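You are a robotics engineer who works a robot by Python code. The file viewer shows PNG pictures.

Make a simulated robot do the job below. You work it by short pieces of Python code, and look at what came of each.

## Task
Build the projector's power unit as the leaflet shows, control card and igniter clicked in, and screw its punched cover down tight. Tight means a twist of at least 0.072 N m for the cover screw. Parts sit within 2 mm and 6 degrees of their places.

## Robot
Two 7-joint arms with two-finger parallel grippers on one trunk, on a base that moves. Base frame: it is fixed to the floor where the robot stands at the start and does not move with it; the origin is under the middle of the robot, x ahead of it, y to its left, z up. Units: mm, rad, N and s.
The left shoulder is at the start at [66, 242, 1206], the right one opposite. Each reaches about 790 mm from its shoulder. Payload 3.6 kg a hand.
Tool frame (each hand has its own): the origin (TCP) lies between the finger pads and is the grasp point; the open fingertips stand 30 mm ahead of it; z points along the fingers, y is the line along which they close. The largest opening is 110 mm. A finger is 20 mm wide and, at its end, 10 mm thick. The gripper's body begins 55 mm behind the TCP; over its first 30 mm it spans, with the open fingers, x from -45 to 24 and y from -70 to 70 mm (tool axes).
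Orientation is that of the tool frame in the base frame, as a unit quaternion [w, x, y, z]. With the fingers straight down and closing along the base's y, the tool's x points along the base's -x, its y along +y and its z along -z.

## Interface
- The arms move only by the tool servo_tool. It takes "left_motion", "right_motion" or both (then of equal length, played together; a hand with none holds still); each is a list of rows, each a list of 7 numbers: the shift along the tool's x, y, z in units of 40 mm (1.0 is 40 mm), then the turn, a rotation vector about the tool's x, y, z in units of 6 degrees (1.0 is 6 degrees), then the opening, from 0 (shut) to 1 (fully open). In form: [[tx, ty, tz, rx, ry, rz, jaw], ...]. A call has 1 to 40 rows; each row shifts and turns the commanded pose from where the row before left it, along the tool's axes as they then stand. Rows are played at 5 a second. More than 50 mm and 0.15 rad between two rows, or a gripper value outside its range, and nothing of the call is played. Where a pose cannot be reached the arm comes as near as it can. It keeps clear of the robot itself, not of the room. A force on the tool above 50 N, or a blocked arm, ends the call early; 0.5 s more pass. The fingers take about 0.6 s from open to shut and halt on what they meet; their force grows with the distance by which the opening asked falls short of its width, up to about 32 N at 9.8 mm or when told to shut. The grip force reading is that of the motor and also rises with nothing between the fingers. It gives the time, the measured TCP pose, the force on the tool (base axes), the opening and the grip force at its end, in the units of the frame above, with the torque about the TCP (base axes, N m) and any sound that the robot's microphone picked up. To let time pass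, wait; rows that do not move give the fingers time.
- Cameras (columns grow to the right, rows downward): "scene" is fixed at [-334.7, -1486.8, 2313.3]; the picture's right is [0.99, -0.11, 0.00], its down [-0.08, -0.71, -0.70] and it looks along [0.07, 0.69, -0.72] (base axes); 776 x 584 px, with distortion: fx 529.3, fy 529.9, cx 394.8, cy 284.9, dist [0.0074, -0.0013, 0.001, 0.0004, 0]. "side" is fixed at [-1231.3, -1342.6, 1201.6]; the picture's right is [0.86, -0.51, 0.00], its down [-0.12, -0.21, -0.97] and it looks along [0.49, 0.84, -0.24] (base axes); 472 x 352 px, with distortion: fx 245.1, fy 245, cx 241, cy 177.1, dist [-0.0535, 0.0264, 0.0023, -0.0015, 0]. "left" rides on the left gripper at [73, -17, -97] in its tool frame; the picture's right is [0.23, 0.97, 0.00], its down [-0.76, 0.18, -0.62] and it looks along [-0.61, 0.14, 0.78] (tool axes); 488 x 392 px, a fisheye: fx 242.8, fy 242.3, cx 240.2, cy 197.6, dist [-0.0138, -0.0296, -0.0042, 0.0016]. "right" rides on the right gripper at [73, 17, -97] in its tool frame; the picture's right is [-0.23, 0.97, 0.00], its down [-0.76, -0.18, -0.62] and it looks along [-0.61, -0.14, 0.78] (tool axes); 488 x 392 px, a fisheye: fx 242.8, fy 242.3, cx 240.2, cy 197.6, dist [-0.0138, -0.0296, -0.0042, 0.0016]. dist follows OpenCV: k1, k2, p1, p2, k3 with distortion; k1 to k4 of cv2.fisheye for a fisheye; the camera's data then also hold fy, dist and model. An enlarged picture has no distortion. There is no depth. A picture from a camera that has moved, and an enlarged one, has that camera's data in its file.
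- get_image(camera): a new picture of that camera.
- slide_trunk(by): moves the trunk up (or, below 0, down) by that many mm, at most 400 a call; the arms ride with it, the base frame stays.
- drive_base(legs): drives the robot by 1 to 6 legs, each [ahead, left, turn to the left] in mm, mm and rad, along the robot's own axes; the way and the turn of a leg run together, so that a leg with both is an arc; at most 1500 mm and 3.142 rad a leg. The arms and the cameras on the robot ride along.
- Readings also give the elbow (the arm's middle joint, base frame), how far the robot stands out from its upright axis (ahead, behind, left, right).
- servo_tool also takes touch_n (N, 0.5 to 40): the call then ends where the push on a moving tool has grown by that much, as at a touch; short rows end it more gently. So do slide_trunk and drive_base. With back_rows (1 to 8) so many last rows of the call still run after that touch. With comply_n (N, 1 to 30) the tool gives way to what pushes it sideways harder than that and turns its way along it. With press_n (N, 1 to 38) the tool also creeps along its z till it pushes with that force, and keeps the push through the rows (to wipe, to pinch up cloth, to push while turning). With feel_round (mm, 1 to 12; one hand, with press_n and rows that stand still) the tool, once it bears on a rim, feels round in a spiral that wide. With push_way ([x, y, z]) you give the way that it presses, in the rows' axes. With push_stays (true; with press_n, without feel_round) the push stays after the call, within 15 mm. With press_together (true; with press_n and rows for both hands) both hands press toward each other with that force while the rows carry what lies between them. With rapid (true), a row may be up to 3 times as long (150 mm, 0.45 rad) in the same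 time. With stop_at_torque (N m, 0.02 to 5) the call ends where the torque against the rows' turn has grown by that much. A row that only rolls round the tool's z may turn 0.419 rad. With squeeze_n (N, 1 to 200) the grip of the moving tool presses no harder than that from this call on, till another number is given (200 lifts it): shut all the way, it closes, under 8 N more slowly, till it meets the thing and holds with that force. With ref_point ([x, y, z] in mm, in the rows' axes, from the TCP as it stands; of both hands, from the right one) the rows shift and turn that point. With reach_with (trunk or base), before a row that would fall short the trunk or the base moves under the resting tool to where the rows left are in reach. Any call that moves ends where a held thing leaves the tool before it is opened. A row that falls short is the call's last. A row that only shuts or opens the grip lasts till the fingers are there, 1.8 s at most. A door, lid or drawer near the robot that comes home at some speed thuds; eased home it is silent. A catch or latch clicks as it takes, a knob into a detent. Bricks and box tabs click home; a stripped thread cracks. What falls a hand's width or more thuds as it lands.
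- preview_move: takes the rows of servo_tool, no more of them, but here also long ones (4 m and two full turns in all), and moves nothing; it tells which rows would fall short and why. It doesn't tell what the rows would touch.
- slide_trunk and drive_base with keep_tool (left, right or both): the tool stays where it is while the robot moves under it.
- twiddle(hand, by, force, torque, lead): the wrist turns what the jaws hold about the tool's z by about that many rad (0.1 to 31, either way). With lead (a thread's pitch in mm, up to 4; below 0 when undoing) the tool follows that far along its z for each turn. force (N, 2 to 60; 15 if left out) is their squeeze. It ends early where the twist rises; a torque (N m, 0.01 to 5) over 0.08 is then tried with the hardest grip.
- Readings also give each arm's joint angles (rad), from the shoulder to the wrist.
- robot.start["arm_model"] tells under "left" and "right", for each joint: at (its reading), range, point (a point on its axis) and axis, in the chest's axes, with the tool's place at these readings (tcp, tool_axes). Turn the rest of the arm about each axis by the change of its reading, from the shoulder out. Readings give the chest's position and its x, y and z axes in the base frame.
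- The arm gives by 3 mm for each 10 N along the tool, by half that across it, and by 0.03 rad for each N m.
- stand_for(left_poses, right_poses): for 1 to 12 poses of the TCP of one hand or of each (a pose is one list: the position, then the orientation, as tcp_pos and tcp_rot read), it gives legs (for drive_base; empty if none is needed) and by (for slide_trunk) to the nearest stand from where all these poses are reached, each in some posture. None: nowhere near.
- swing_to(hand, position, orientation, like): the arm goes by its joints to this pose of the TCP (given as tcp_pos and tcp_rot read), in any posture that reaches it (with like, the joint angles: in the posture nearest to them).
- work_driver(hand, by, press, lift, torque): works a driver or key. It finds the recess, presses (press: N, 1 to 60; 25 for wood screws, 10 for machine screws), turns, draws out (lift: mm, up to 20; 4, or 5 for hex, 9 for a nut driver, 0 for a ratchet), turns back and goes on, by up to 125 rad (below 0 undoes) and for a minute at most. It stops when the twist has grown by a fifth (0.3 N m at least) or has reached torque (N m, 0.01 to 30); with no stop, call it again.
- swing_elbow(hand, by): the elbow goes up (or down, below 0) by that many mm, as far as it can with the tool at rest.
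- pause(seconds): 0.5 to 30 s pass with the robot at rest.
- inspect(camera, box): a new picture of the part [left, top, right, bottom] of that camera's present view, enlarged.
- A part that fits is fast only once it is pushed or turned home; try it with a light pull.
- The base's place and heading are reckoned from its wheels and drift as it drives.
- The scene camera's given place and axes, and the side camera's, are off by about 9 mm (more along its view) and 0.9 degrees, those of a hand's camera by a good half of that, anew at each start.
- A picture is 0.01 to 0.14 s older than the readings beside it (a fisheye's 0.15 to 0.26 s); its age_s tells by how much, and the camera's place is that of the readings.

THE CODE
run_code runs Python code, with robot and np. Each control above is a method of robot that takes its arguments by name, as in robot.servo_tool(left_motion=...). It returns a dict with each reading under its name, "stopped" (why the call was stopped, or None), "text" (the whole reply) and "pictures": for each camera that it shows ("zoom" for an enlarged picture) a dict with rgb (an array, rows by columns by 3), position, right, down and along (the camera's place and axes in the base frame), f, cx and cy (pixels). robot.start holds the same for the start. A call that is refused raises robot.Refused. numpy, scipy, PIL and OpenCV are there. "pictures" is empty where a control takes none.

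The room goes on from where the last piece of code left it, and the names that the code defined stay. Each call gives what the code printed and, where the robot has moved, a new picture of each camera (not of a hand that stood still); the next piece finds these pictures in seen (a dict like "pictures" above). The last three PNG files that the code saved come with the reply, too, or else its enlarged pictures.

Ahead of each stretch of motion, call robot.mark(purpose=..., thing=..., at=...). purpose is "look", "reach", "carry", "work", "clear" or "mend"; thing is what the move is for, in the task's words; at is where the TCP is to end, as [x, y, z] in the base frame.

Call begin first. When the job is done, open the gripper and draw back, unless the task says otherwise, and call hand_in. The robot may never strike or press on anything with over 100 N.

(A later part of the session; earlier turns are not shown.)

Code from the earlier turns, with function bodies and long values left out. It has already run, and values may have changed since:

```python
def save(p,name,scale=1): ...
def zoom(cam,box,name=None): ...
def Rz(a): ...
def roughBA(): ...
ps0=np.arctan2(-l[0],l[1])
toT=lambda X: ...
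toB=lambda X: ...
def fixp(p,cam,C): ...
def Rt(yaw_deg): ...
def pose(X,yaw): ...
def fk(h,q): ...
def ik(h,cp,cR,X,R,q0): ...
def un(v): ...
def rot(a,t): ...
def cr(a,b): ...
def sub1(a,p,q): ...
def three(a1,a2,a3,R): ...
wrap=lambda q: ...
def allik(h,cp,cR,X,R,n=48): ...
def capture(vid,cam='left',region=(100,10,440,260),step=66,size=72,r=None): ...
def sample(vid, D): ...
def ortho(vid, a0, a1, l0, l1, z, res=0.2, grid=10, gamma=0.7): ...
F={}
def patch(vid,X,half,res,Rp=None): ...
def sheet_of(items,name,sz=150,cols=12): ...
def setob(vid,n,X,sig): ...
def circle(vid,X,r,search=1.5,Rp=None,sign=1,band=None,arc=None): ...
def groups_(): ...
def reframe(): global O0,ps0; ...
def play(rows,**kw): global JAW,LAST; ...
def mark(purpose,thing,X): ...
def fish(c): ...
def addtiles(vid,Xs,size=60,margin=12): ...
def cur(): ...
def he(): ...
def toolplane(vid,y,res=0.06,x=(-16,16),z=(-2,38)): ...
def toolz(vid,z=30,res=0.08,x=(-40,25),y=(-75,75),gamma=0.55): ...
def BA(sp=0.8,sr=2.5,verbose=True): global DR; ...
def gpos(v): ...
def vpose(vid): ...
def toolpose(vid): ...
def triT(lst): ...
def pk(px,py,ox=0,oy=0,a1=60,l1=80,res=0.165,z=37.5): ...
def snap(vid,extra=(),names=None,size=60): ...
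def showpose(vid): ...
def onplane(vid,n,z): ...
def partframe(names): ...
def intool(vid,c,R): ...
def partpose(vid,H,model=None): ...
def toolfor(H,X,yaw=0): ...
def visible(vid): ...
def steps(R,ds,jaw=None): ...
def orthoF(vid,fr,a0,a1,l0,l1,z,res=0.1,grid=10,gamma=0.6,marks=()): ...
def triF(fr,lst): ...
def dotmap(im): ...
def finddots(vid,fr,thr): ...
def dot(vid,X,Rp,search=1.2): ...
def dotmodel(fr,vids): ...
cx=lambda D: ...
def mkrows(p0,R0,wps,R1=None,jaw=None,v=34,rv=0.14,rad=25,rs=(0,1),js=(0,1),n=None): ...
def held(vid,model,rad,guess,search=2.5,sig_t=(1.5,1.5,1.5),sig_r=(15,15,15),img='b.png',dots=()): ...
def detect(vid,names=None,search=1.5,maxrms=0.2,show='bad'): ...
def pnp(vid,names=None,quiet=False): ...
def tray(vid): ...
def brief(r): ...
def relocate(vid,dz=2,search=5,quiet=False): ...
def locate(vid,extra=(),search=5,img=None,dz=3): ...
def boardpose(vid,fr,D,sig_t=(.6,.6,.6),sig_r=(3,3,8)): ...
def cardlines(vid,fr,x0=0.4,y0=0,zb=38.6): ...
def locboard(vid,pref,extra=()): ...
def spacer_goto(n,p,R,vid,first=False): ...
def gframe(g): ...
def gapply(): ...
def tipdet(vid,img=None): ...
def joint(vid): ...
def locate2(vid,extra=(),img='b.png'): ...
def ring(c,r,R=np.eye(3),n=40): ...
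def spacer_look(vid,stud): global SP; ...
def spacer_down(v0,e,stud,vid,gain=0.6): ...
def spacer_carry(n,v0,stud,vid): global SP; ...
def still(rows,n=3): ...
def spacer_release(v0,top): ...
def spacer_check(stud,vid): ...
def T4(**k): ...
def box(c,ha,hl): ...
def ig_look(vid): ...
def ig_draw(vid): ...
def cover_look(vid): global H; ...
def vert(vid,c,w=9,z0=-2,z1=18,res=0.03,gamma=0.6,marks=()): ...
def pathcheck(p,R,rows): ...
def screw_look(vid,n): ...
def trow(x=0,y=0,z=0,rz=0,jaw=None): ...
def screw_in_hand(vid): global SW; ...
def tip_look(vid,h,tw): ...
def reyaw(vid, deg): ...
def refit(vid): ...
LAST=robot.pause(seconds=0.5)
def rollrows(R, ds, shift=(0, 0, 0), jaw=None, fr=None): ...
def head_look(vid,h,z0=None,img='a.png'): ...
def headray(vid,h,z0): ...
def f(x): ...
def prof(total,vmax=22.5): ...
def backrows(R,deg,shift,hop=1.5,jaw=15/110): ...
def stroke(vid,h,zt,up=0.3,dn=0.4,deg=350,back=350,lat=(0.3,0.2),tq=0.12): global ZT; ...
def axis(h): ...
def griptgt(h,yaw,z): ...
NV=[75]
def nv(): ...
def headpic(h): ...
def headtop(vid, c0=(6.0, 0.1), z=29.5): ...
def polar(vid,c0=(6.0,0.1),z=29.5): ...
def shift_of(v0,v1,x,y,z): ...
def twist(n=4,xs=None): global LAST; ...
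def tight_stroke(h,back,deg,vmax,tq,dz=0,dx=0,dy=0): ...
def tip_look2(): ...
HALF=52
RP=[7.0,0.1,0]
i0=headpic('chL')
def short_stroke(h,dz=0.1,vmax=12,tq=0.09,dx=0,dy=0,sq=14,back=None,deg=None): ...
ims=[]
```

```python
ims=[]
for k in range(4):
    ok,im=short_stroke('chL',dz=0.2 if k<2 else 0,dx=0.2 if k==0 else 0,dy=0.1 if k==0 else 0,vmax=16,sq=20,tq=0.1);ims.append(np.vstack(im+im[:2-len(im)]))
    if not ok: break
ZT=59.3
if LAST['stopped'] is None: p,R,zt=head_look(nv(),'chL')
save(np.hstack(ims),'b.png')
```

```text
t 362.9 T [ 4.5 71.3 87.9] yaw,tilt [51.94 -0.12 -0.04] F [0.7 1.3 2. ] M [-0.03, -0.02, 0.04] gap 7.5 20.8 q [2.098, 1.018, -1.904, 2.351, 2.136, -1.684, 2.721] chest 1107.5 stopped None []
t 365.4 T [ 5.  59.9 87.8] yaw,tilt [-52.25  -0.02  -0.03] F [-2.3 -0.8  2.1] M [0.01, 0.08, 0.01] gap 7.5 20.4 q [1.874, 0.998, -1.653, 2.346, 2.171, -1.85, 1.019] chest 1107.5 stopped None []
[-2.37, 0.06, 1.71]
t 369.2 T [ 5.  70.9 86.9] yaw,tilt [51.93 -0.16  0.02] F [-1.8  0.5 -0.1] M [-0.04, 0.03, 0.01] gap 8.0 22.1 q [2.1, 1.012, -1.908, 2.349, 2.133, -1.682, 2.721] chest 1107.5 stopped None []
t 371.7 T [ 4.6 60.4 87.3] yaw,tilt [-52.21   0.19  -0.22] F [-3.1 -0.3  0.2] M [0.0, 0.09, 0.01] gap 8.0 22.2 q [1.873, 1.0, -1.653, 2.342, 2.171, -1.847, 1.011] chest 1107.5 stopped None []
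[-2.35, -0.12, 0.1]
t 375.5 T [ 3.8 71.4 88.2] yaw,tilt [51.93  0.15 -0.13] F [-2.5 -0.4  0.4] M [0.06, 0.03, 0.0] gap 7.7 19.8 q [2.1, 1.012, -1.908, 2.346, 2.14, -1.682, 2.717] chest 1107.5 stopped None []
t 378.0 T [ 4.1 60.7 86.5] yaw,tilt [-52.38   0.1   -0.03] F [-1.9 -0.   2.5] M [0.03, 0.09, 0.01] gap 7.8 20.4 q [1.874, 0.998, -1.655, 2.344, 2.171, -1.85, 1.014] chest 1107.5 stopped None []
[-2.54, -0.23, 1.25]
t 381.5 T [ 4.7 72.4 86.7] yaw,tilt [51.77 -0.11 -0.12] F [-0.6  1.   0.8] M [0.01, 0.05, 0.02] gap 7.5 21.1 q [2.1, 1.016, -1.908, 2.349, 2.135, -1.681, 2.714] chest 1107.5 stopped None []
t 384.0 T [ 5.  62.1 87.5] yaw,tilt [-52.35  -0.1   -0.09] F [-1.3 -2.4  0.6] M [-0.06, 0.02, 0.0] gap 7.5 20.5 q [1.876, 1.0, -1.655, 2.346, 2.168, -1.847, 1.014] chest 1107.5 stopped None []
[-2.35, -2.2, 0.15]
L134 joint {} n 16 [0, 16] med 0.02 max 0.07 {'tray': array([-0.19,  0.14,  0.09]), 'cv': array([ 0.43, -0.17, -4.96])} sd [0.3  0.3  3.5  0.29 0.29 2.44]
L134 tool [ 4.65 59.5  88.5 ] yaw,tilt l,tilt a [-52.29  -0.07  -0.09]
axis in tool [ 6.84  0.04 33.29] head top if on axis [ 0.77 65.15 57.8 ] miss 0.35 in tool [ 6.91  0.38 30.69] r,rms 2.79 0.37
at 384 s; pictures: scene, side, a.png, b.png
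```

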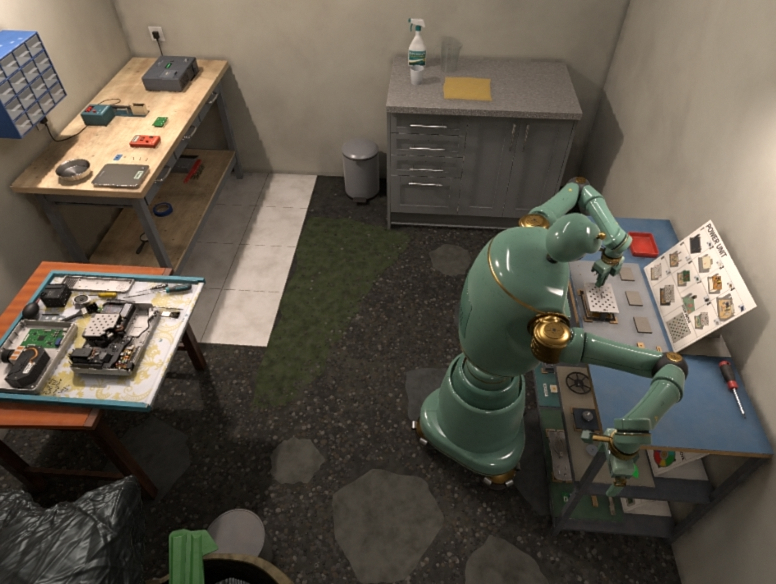

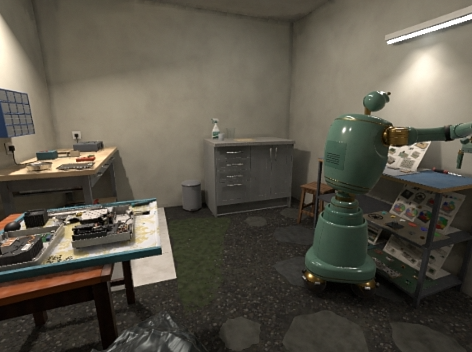

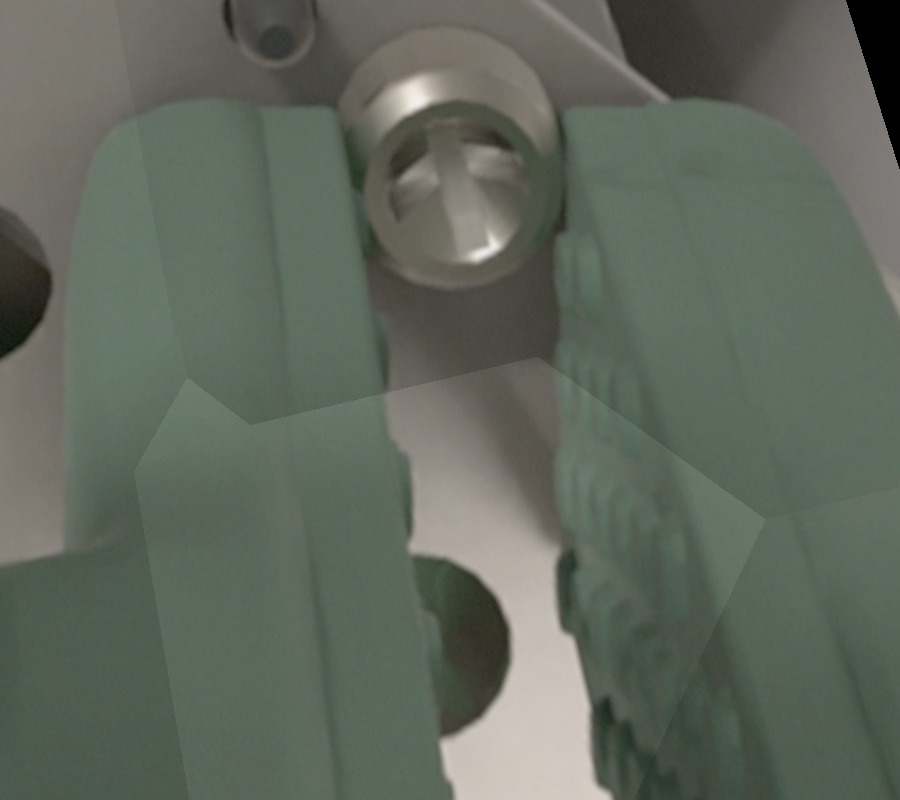

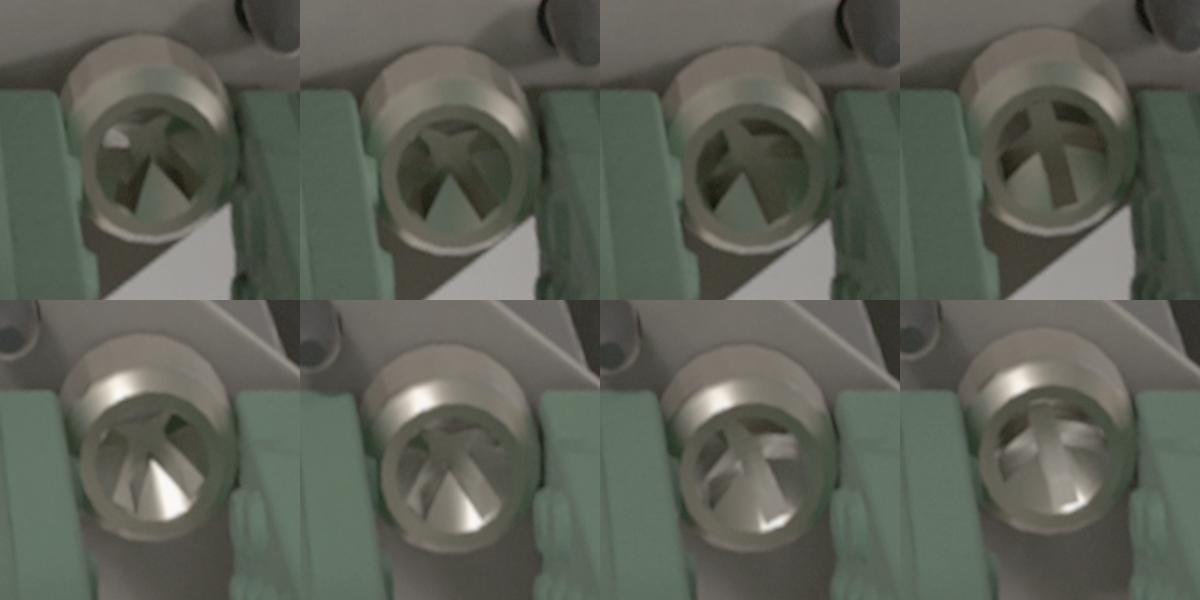

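```python
ims=[]
for k in range(3):
    ok,im=short_stroke('chL',dz=0.5 if k==0 else 0,dx=0.4 if k==0 else 0,dy=0.15 if k==0 else 0,vmax=14 if k==0 else 8,sq=200,tq=0.09);ims.append(np.vstack(im+im[:2-len(im)]))
    if not ok: break
ZT=58.8
if LAST['stopped'] is not None: twist(1)
p,R,zt=head_look(nv(),'chL')
save(np.hstack(ims),'b.png');print(NV)
```

```text
t 387.8 T [ 4.  71.4 85.3] yaw,tilt [51.91  0.13 -0.15] F [-1.7  1.4  0.7] M [-0.01, 0.02, 0.0] gap 7.8 32.1 q [2.094, 1.014, -1.908, 2.347, 2.133, -1.679, 2.716] chest 1107.5 stopped None []
t 390.9 T [ 4.3 60.7 86.1] yaw,tilt [-51.87   0.05  -0.09] F [ 0.2 -0.5  0.7] M [0.0, -0.03, -0.01] gap 7.8 32.4 q [1.873, 1.0, -1.658, 2.346, 2.166, -1.845, 1.019] chest 1107.5 stopped None []
[-0.57, -0.96, -0.11]
t 394.5 T [ 4.6 71.4 86.6] yaw,tilt [52.01  0.17 -0.04] F [-1.4  2.2  2.1] M [0.03, 0.08, 0.05] gap 7.2 31.9 q [2.098, 1.012, -1.909, 2.346, 2.136, -1.679, 2.719] chest 1107.5 stopped None []
t 396.1 T [ 5.5 69.8 85.7] yaw,tilt [33.86  0.06  0.05] F [1.8 0.9 2.4] M [0.03, -0.03, -0.05] gap 7.2 31.9 q [2.061, 1.011, -1.866, 2.344, 2.14, -1.71, 2.421] chest 1107.5 stopped stopped in row 4 (left hand): the torque grew by the amount asked; the commanded pose is now the measured one []
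None
Mz [-0.05, -0.02] mean -0.035 about screw -0.035 F [1.7 0.7 1.4]
L139 joint {} n 29 [0, 29] med 0.03 max 0.1 {'tray': array([-0.19,  0.14,  0.09]), 'cv': array([ 0.41, -0.15, -3.1 ])} sd [0.3  0.3  3.5  0.29 0.29 2.46]
L139 tool [ 5.78 68.37 87.96] yaw,tilt l,tilt a [33.89 -0.07  0.05]
axis in tool [ 6.44  0.11 32.75] head top if on axis [ 0.36 64.95 57.93] miss 0.07 in tool [ 6.45  0.18 30.02] r,rms 2.88 0.43
[140]
at 397 s; pictures: scene, left, side, a.png, b.png
```

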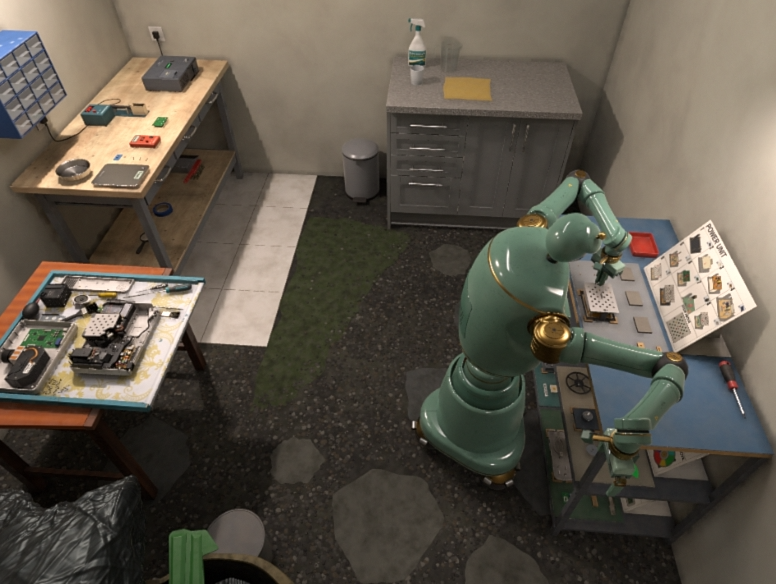

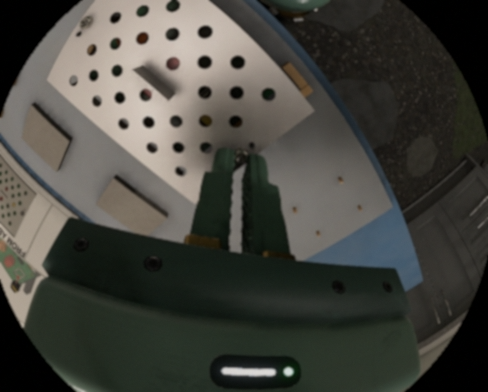

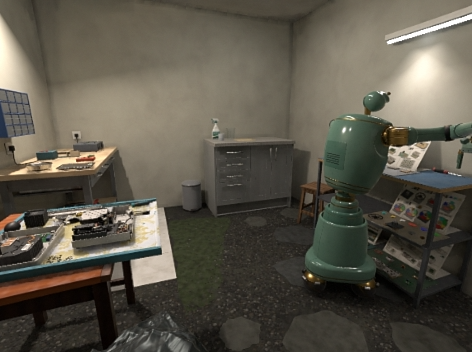

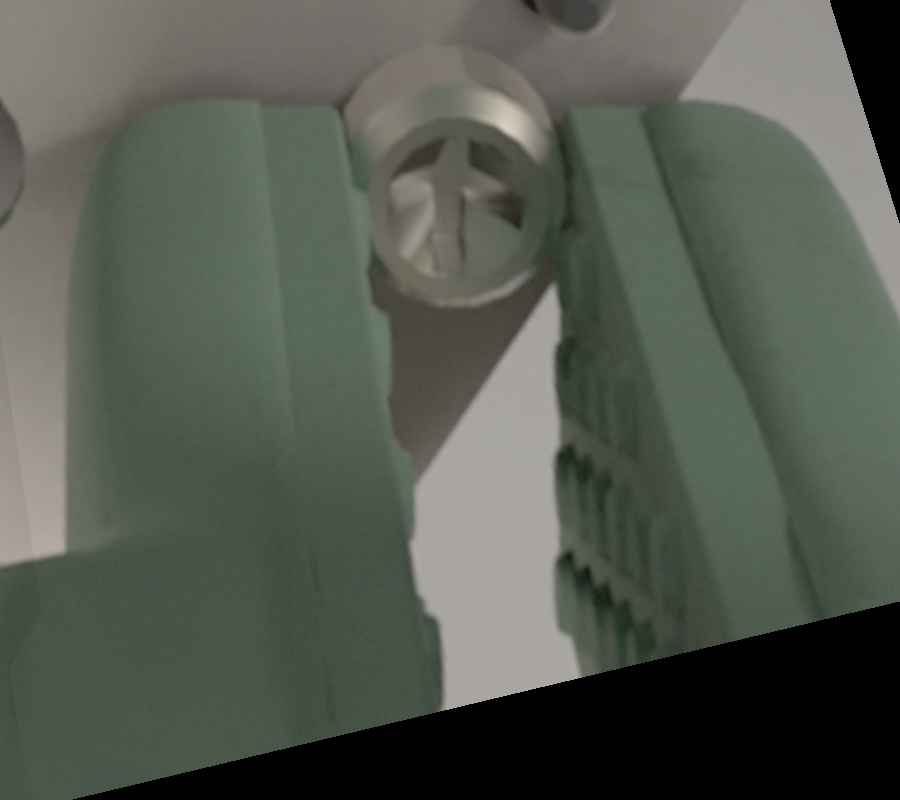

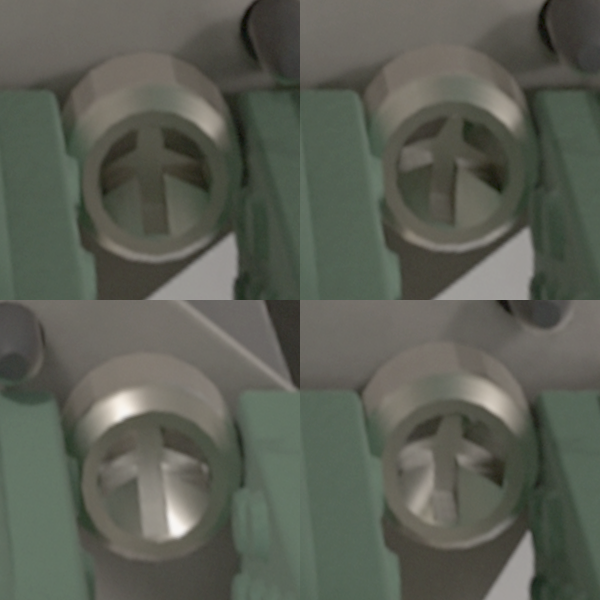

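```python
play([trow(rz=d) for d in prof(55,6)],ref_point=RP,stop_at_torque=0.17)
twist(1,6.4);v=nv();head_look(v,'chL')
save(np.vstack([polar(k,(6.3,0.1)) for k in ['L135','L136','L137','L139',v]]),'b.png')
```

```text
t 401.7 T [ 6.4 63.8 86.6] yaw,tilt [-20.91   0.01  -0.12] F [-1.5 -1.1  1.2] M [0.09, 0.03, 0.12] gap 7.1 32.1 q [1.943, 1.004, -1.731, 2.339, 2.154, -1.794, 1.524] chest 1107.5 stopped None []
Mz [0.12, 0.04] mean 0.08 about screw 0.075 F [-1.4 -0.2  1.2]
L140 joint {} n 22 [0, 22] med 0.02 max 0.06 {'tray': array([-0.19,  0.14,  0.09]), 'cv': array([ 0.44, -0.19, -5.57])} sd [0.3  0.3  3.5  0.29 0.3  2.56]
L140 tool [ 6.32 62.52 88.08] yaw,tilt l,tilt a [-20.96  -0.12  -0.02]
axis in tool [ 6.24  0.11 32.87] head top if on axis [ 0.66 65.29 57.89] miss 0.44 in tool [ 6.34  0.55 30.18] r,rms 2.83 0.4
at 402 s; pictures: scene, left, side, a.png, b.png
```

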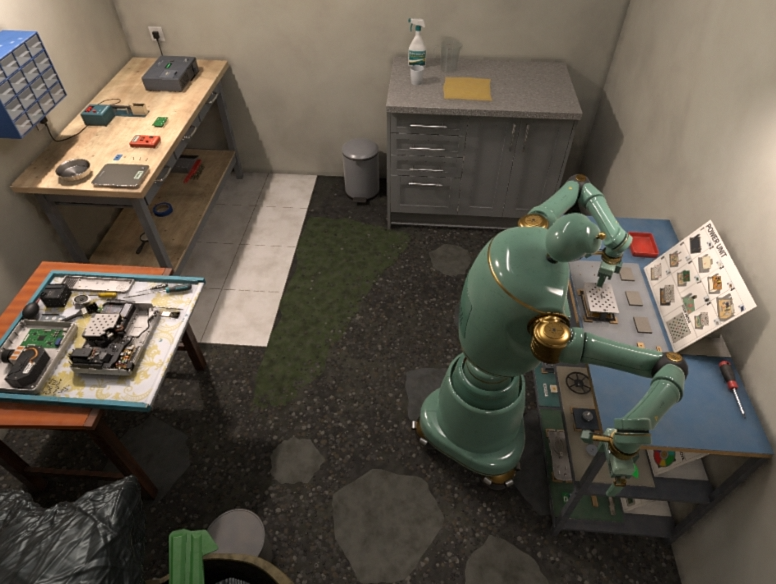

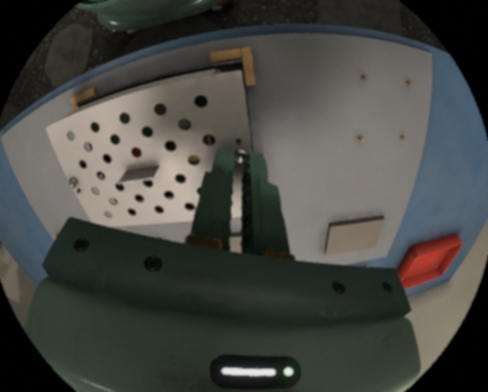

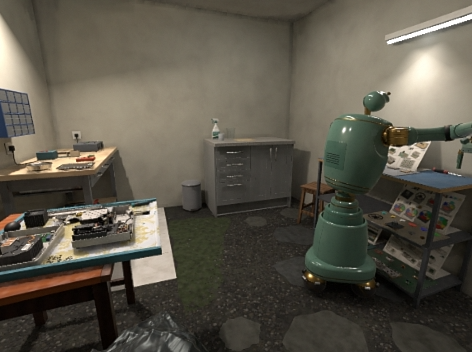

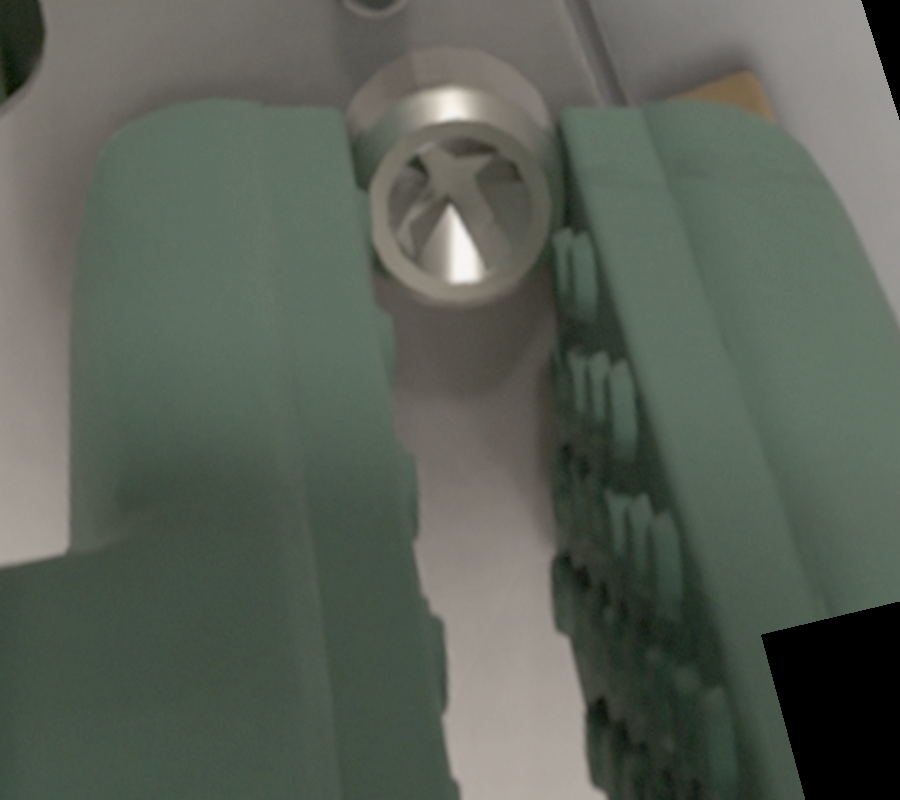

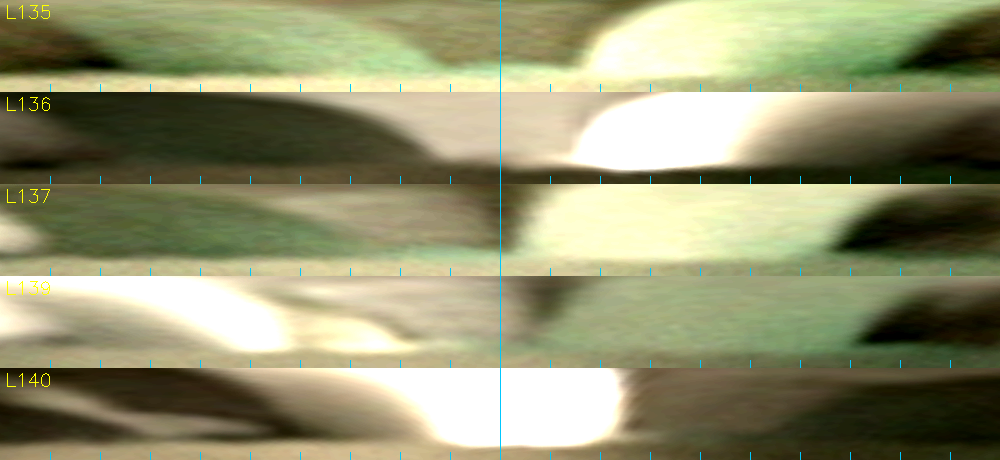

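```python
p,R=cur()
end=toB([45,20,215])
mark('clear','power unit',end)
JAW=15/110
rows=[trow(jaw=15/110)]*2+mkrows(p,R,[toB([6.5,63.8,125]),end],Rt(0),jaw=1.0,v=26,rad=22,rs=(0.15,1),js=(0.2,1))
play(still(rows))
v=nv();p,R=cur()
snap(v,[F['chL'][0],F['chR'][0]]+[toB([a,l,50]) for a in (-60,-30,0,30) for l in (-80,-40,0,40,80)],names=['twL'],size=60);refit(v)
T0=(toB([0,0,0]),Rz(ps0))
save(orthoF(v,T0,-75,55,-95,95,55.2,res=0.18),'a.png')
save(np.hstack([orthoF(v,T0,-14,14,l-12,l+12,59,res=0.05,grid=2) for l in (64.8,-64.8)]),'b.png')
z=zoom('scene',[565,262,645,335],'c.png')
```

```text
t 405.5 T [ 46.   19.7 214.7] yaw,tilt [-0.18 -0.06  0.17] F [ 1.3 -0.1 -0.4] M [0.03, 0.0, 0.0] gap 110.1 0.0 q [2.313, 0.775, -1.738, 2.068, 2.599, -1.916, 1.878] chest 1107.5 stopped None []
L141 joint {} n 32 [0, 32] med 0.03 max 1.25 {'tray': array([-0.19,  0.14,  0.09]), 'cv': array([ 0.5 , -0.19, -5.81])} sd [0.3  0.3  3.5  0.3  0.29 2.38]
L141 tool [ 45.38  18.   215.41] yaw,tilt l,tilt a [-0.17 -0.02  0.04]
at 406 s; pictures: scene, left, side, a.png, b.png, c.png
```

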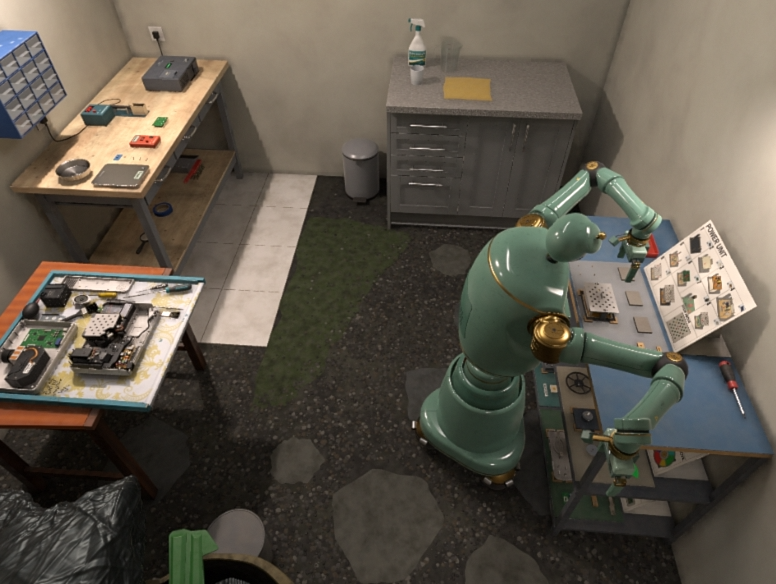

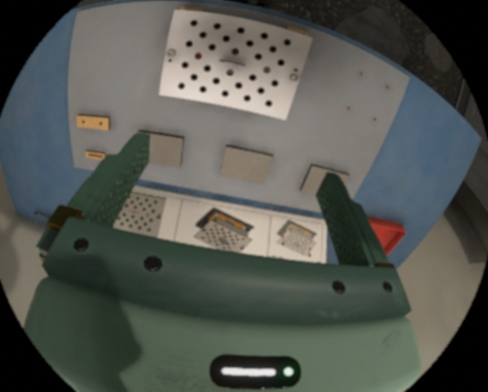

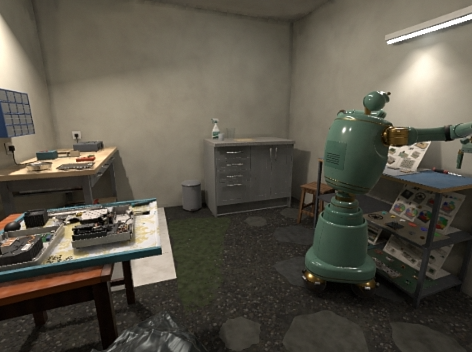

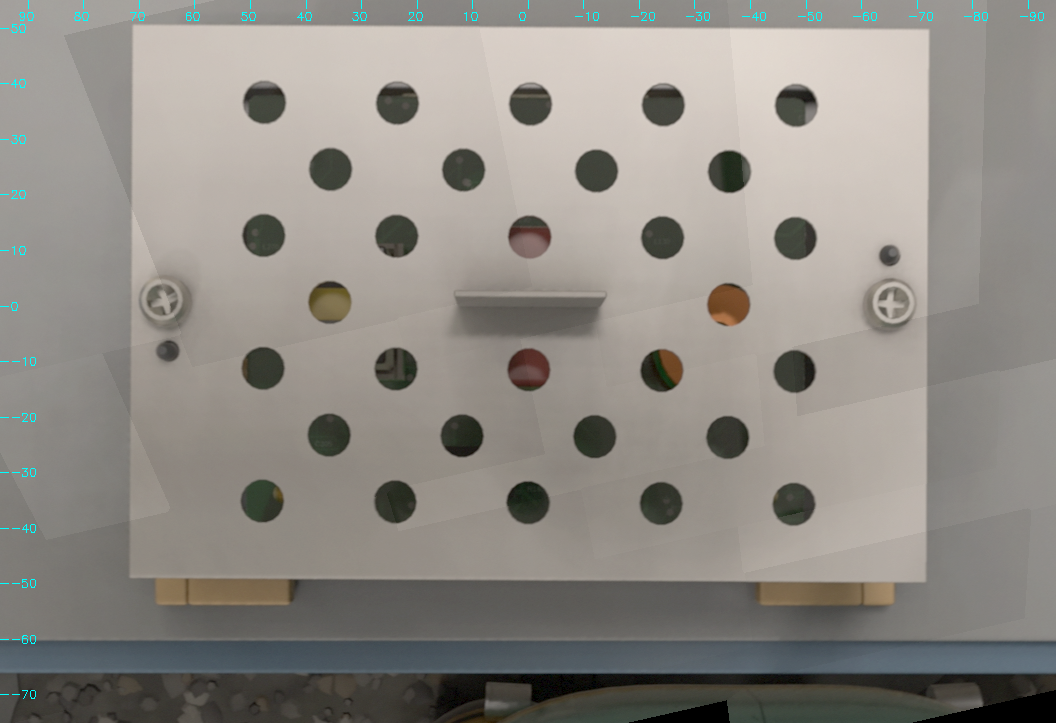

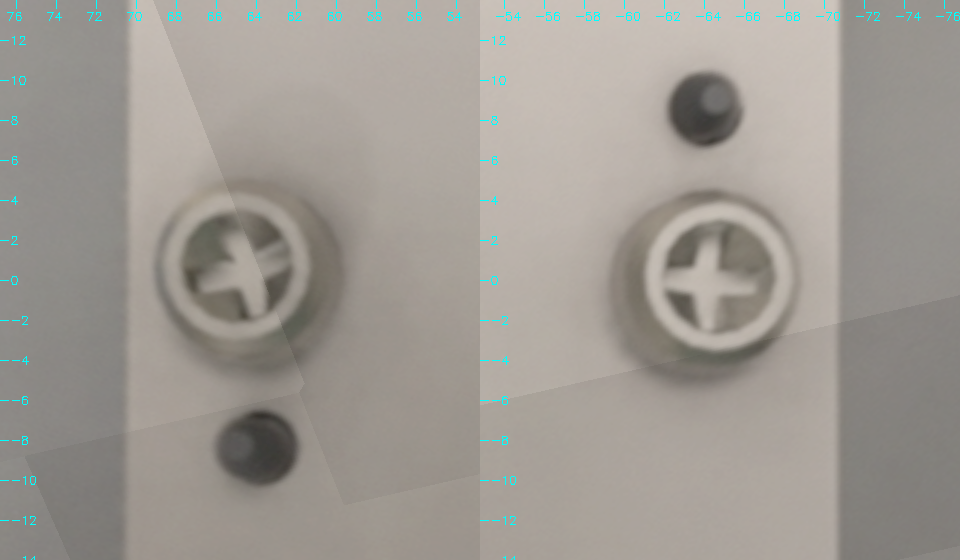

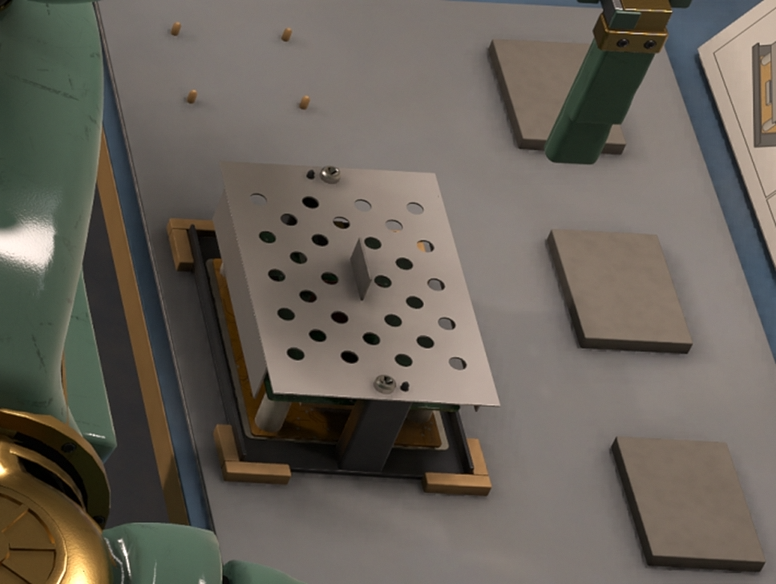

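```python
z=zoom('scene',[650,300,690,348]);save(np.rot90(z['rgb']).copy(),'a.png')
z=zoom('left',[105,180,185,250]);save(np.rot90(z['rgb'],2).copy(),'b.png',1.5)
```

```text
at 406 s; pictures: a.png, b.png
```

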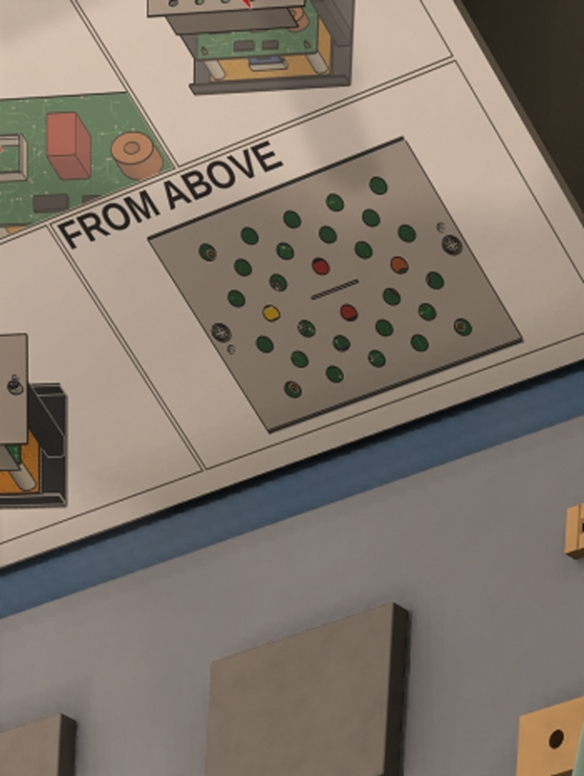

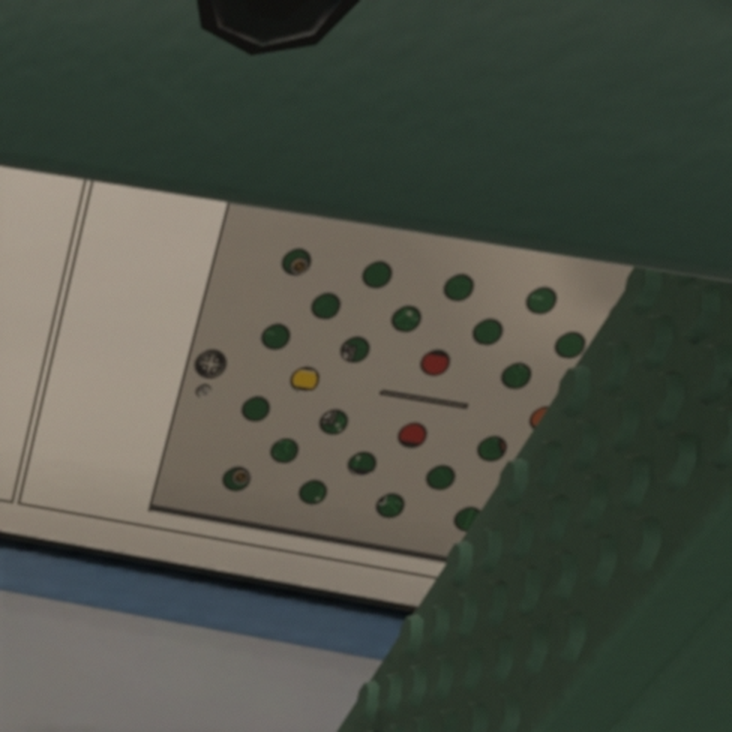

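Request:
hand_in()

```text
Handed in.
```

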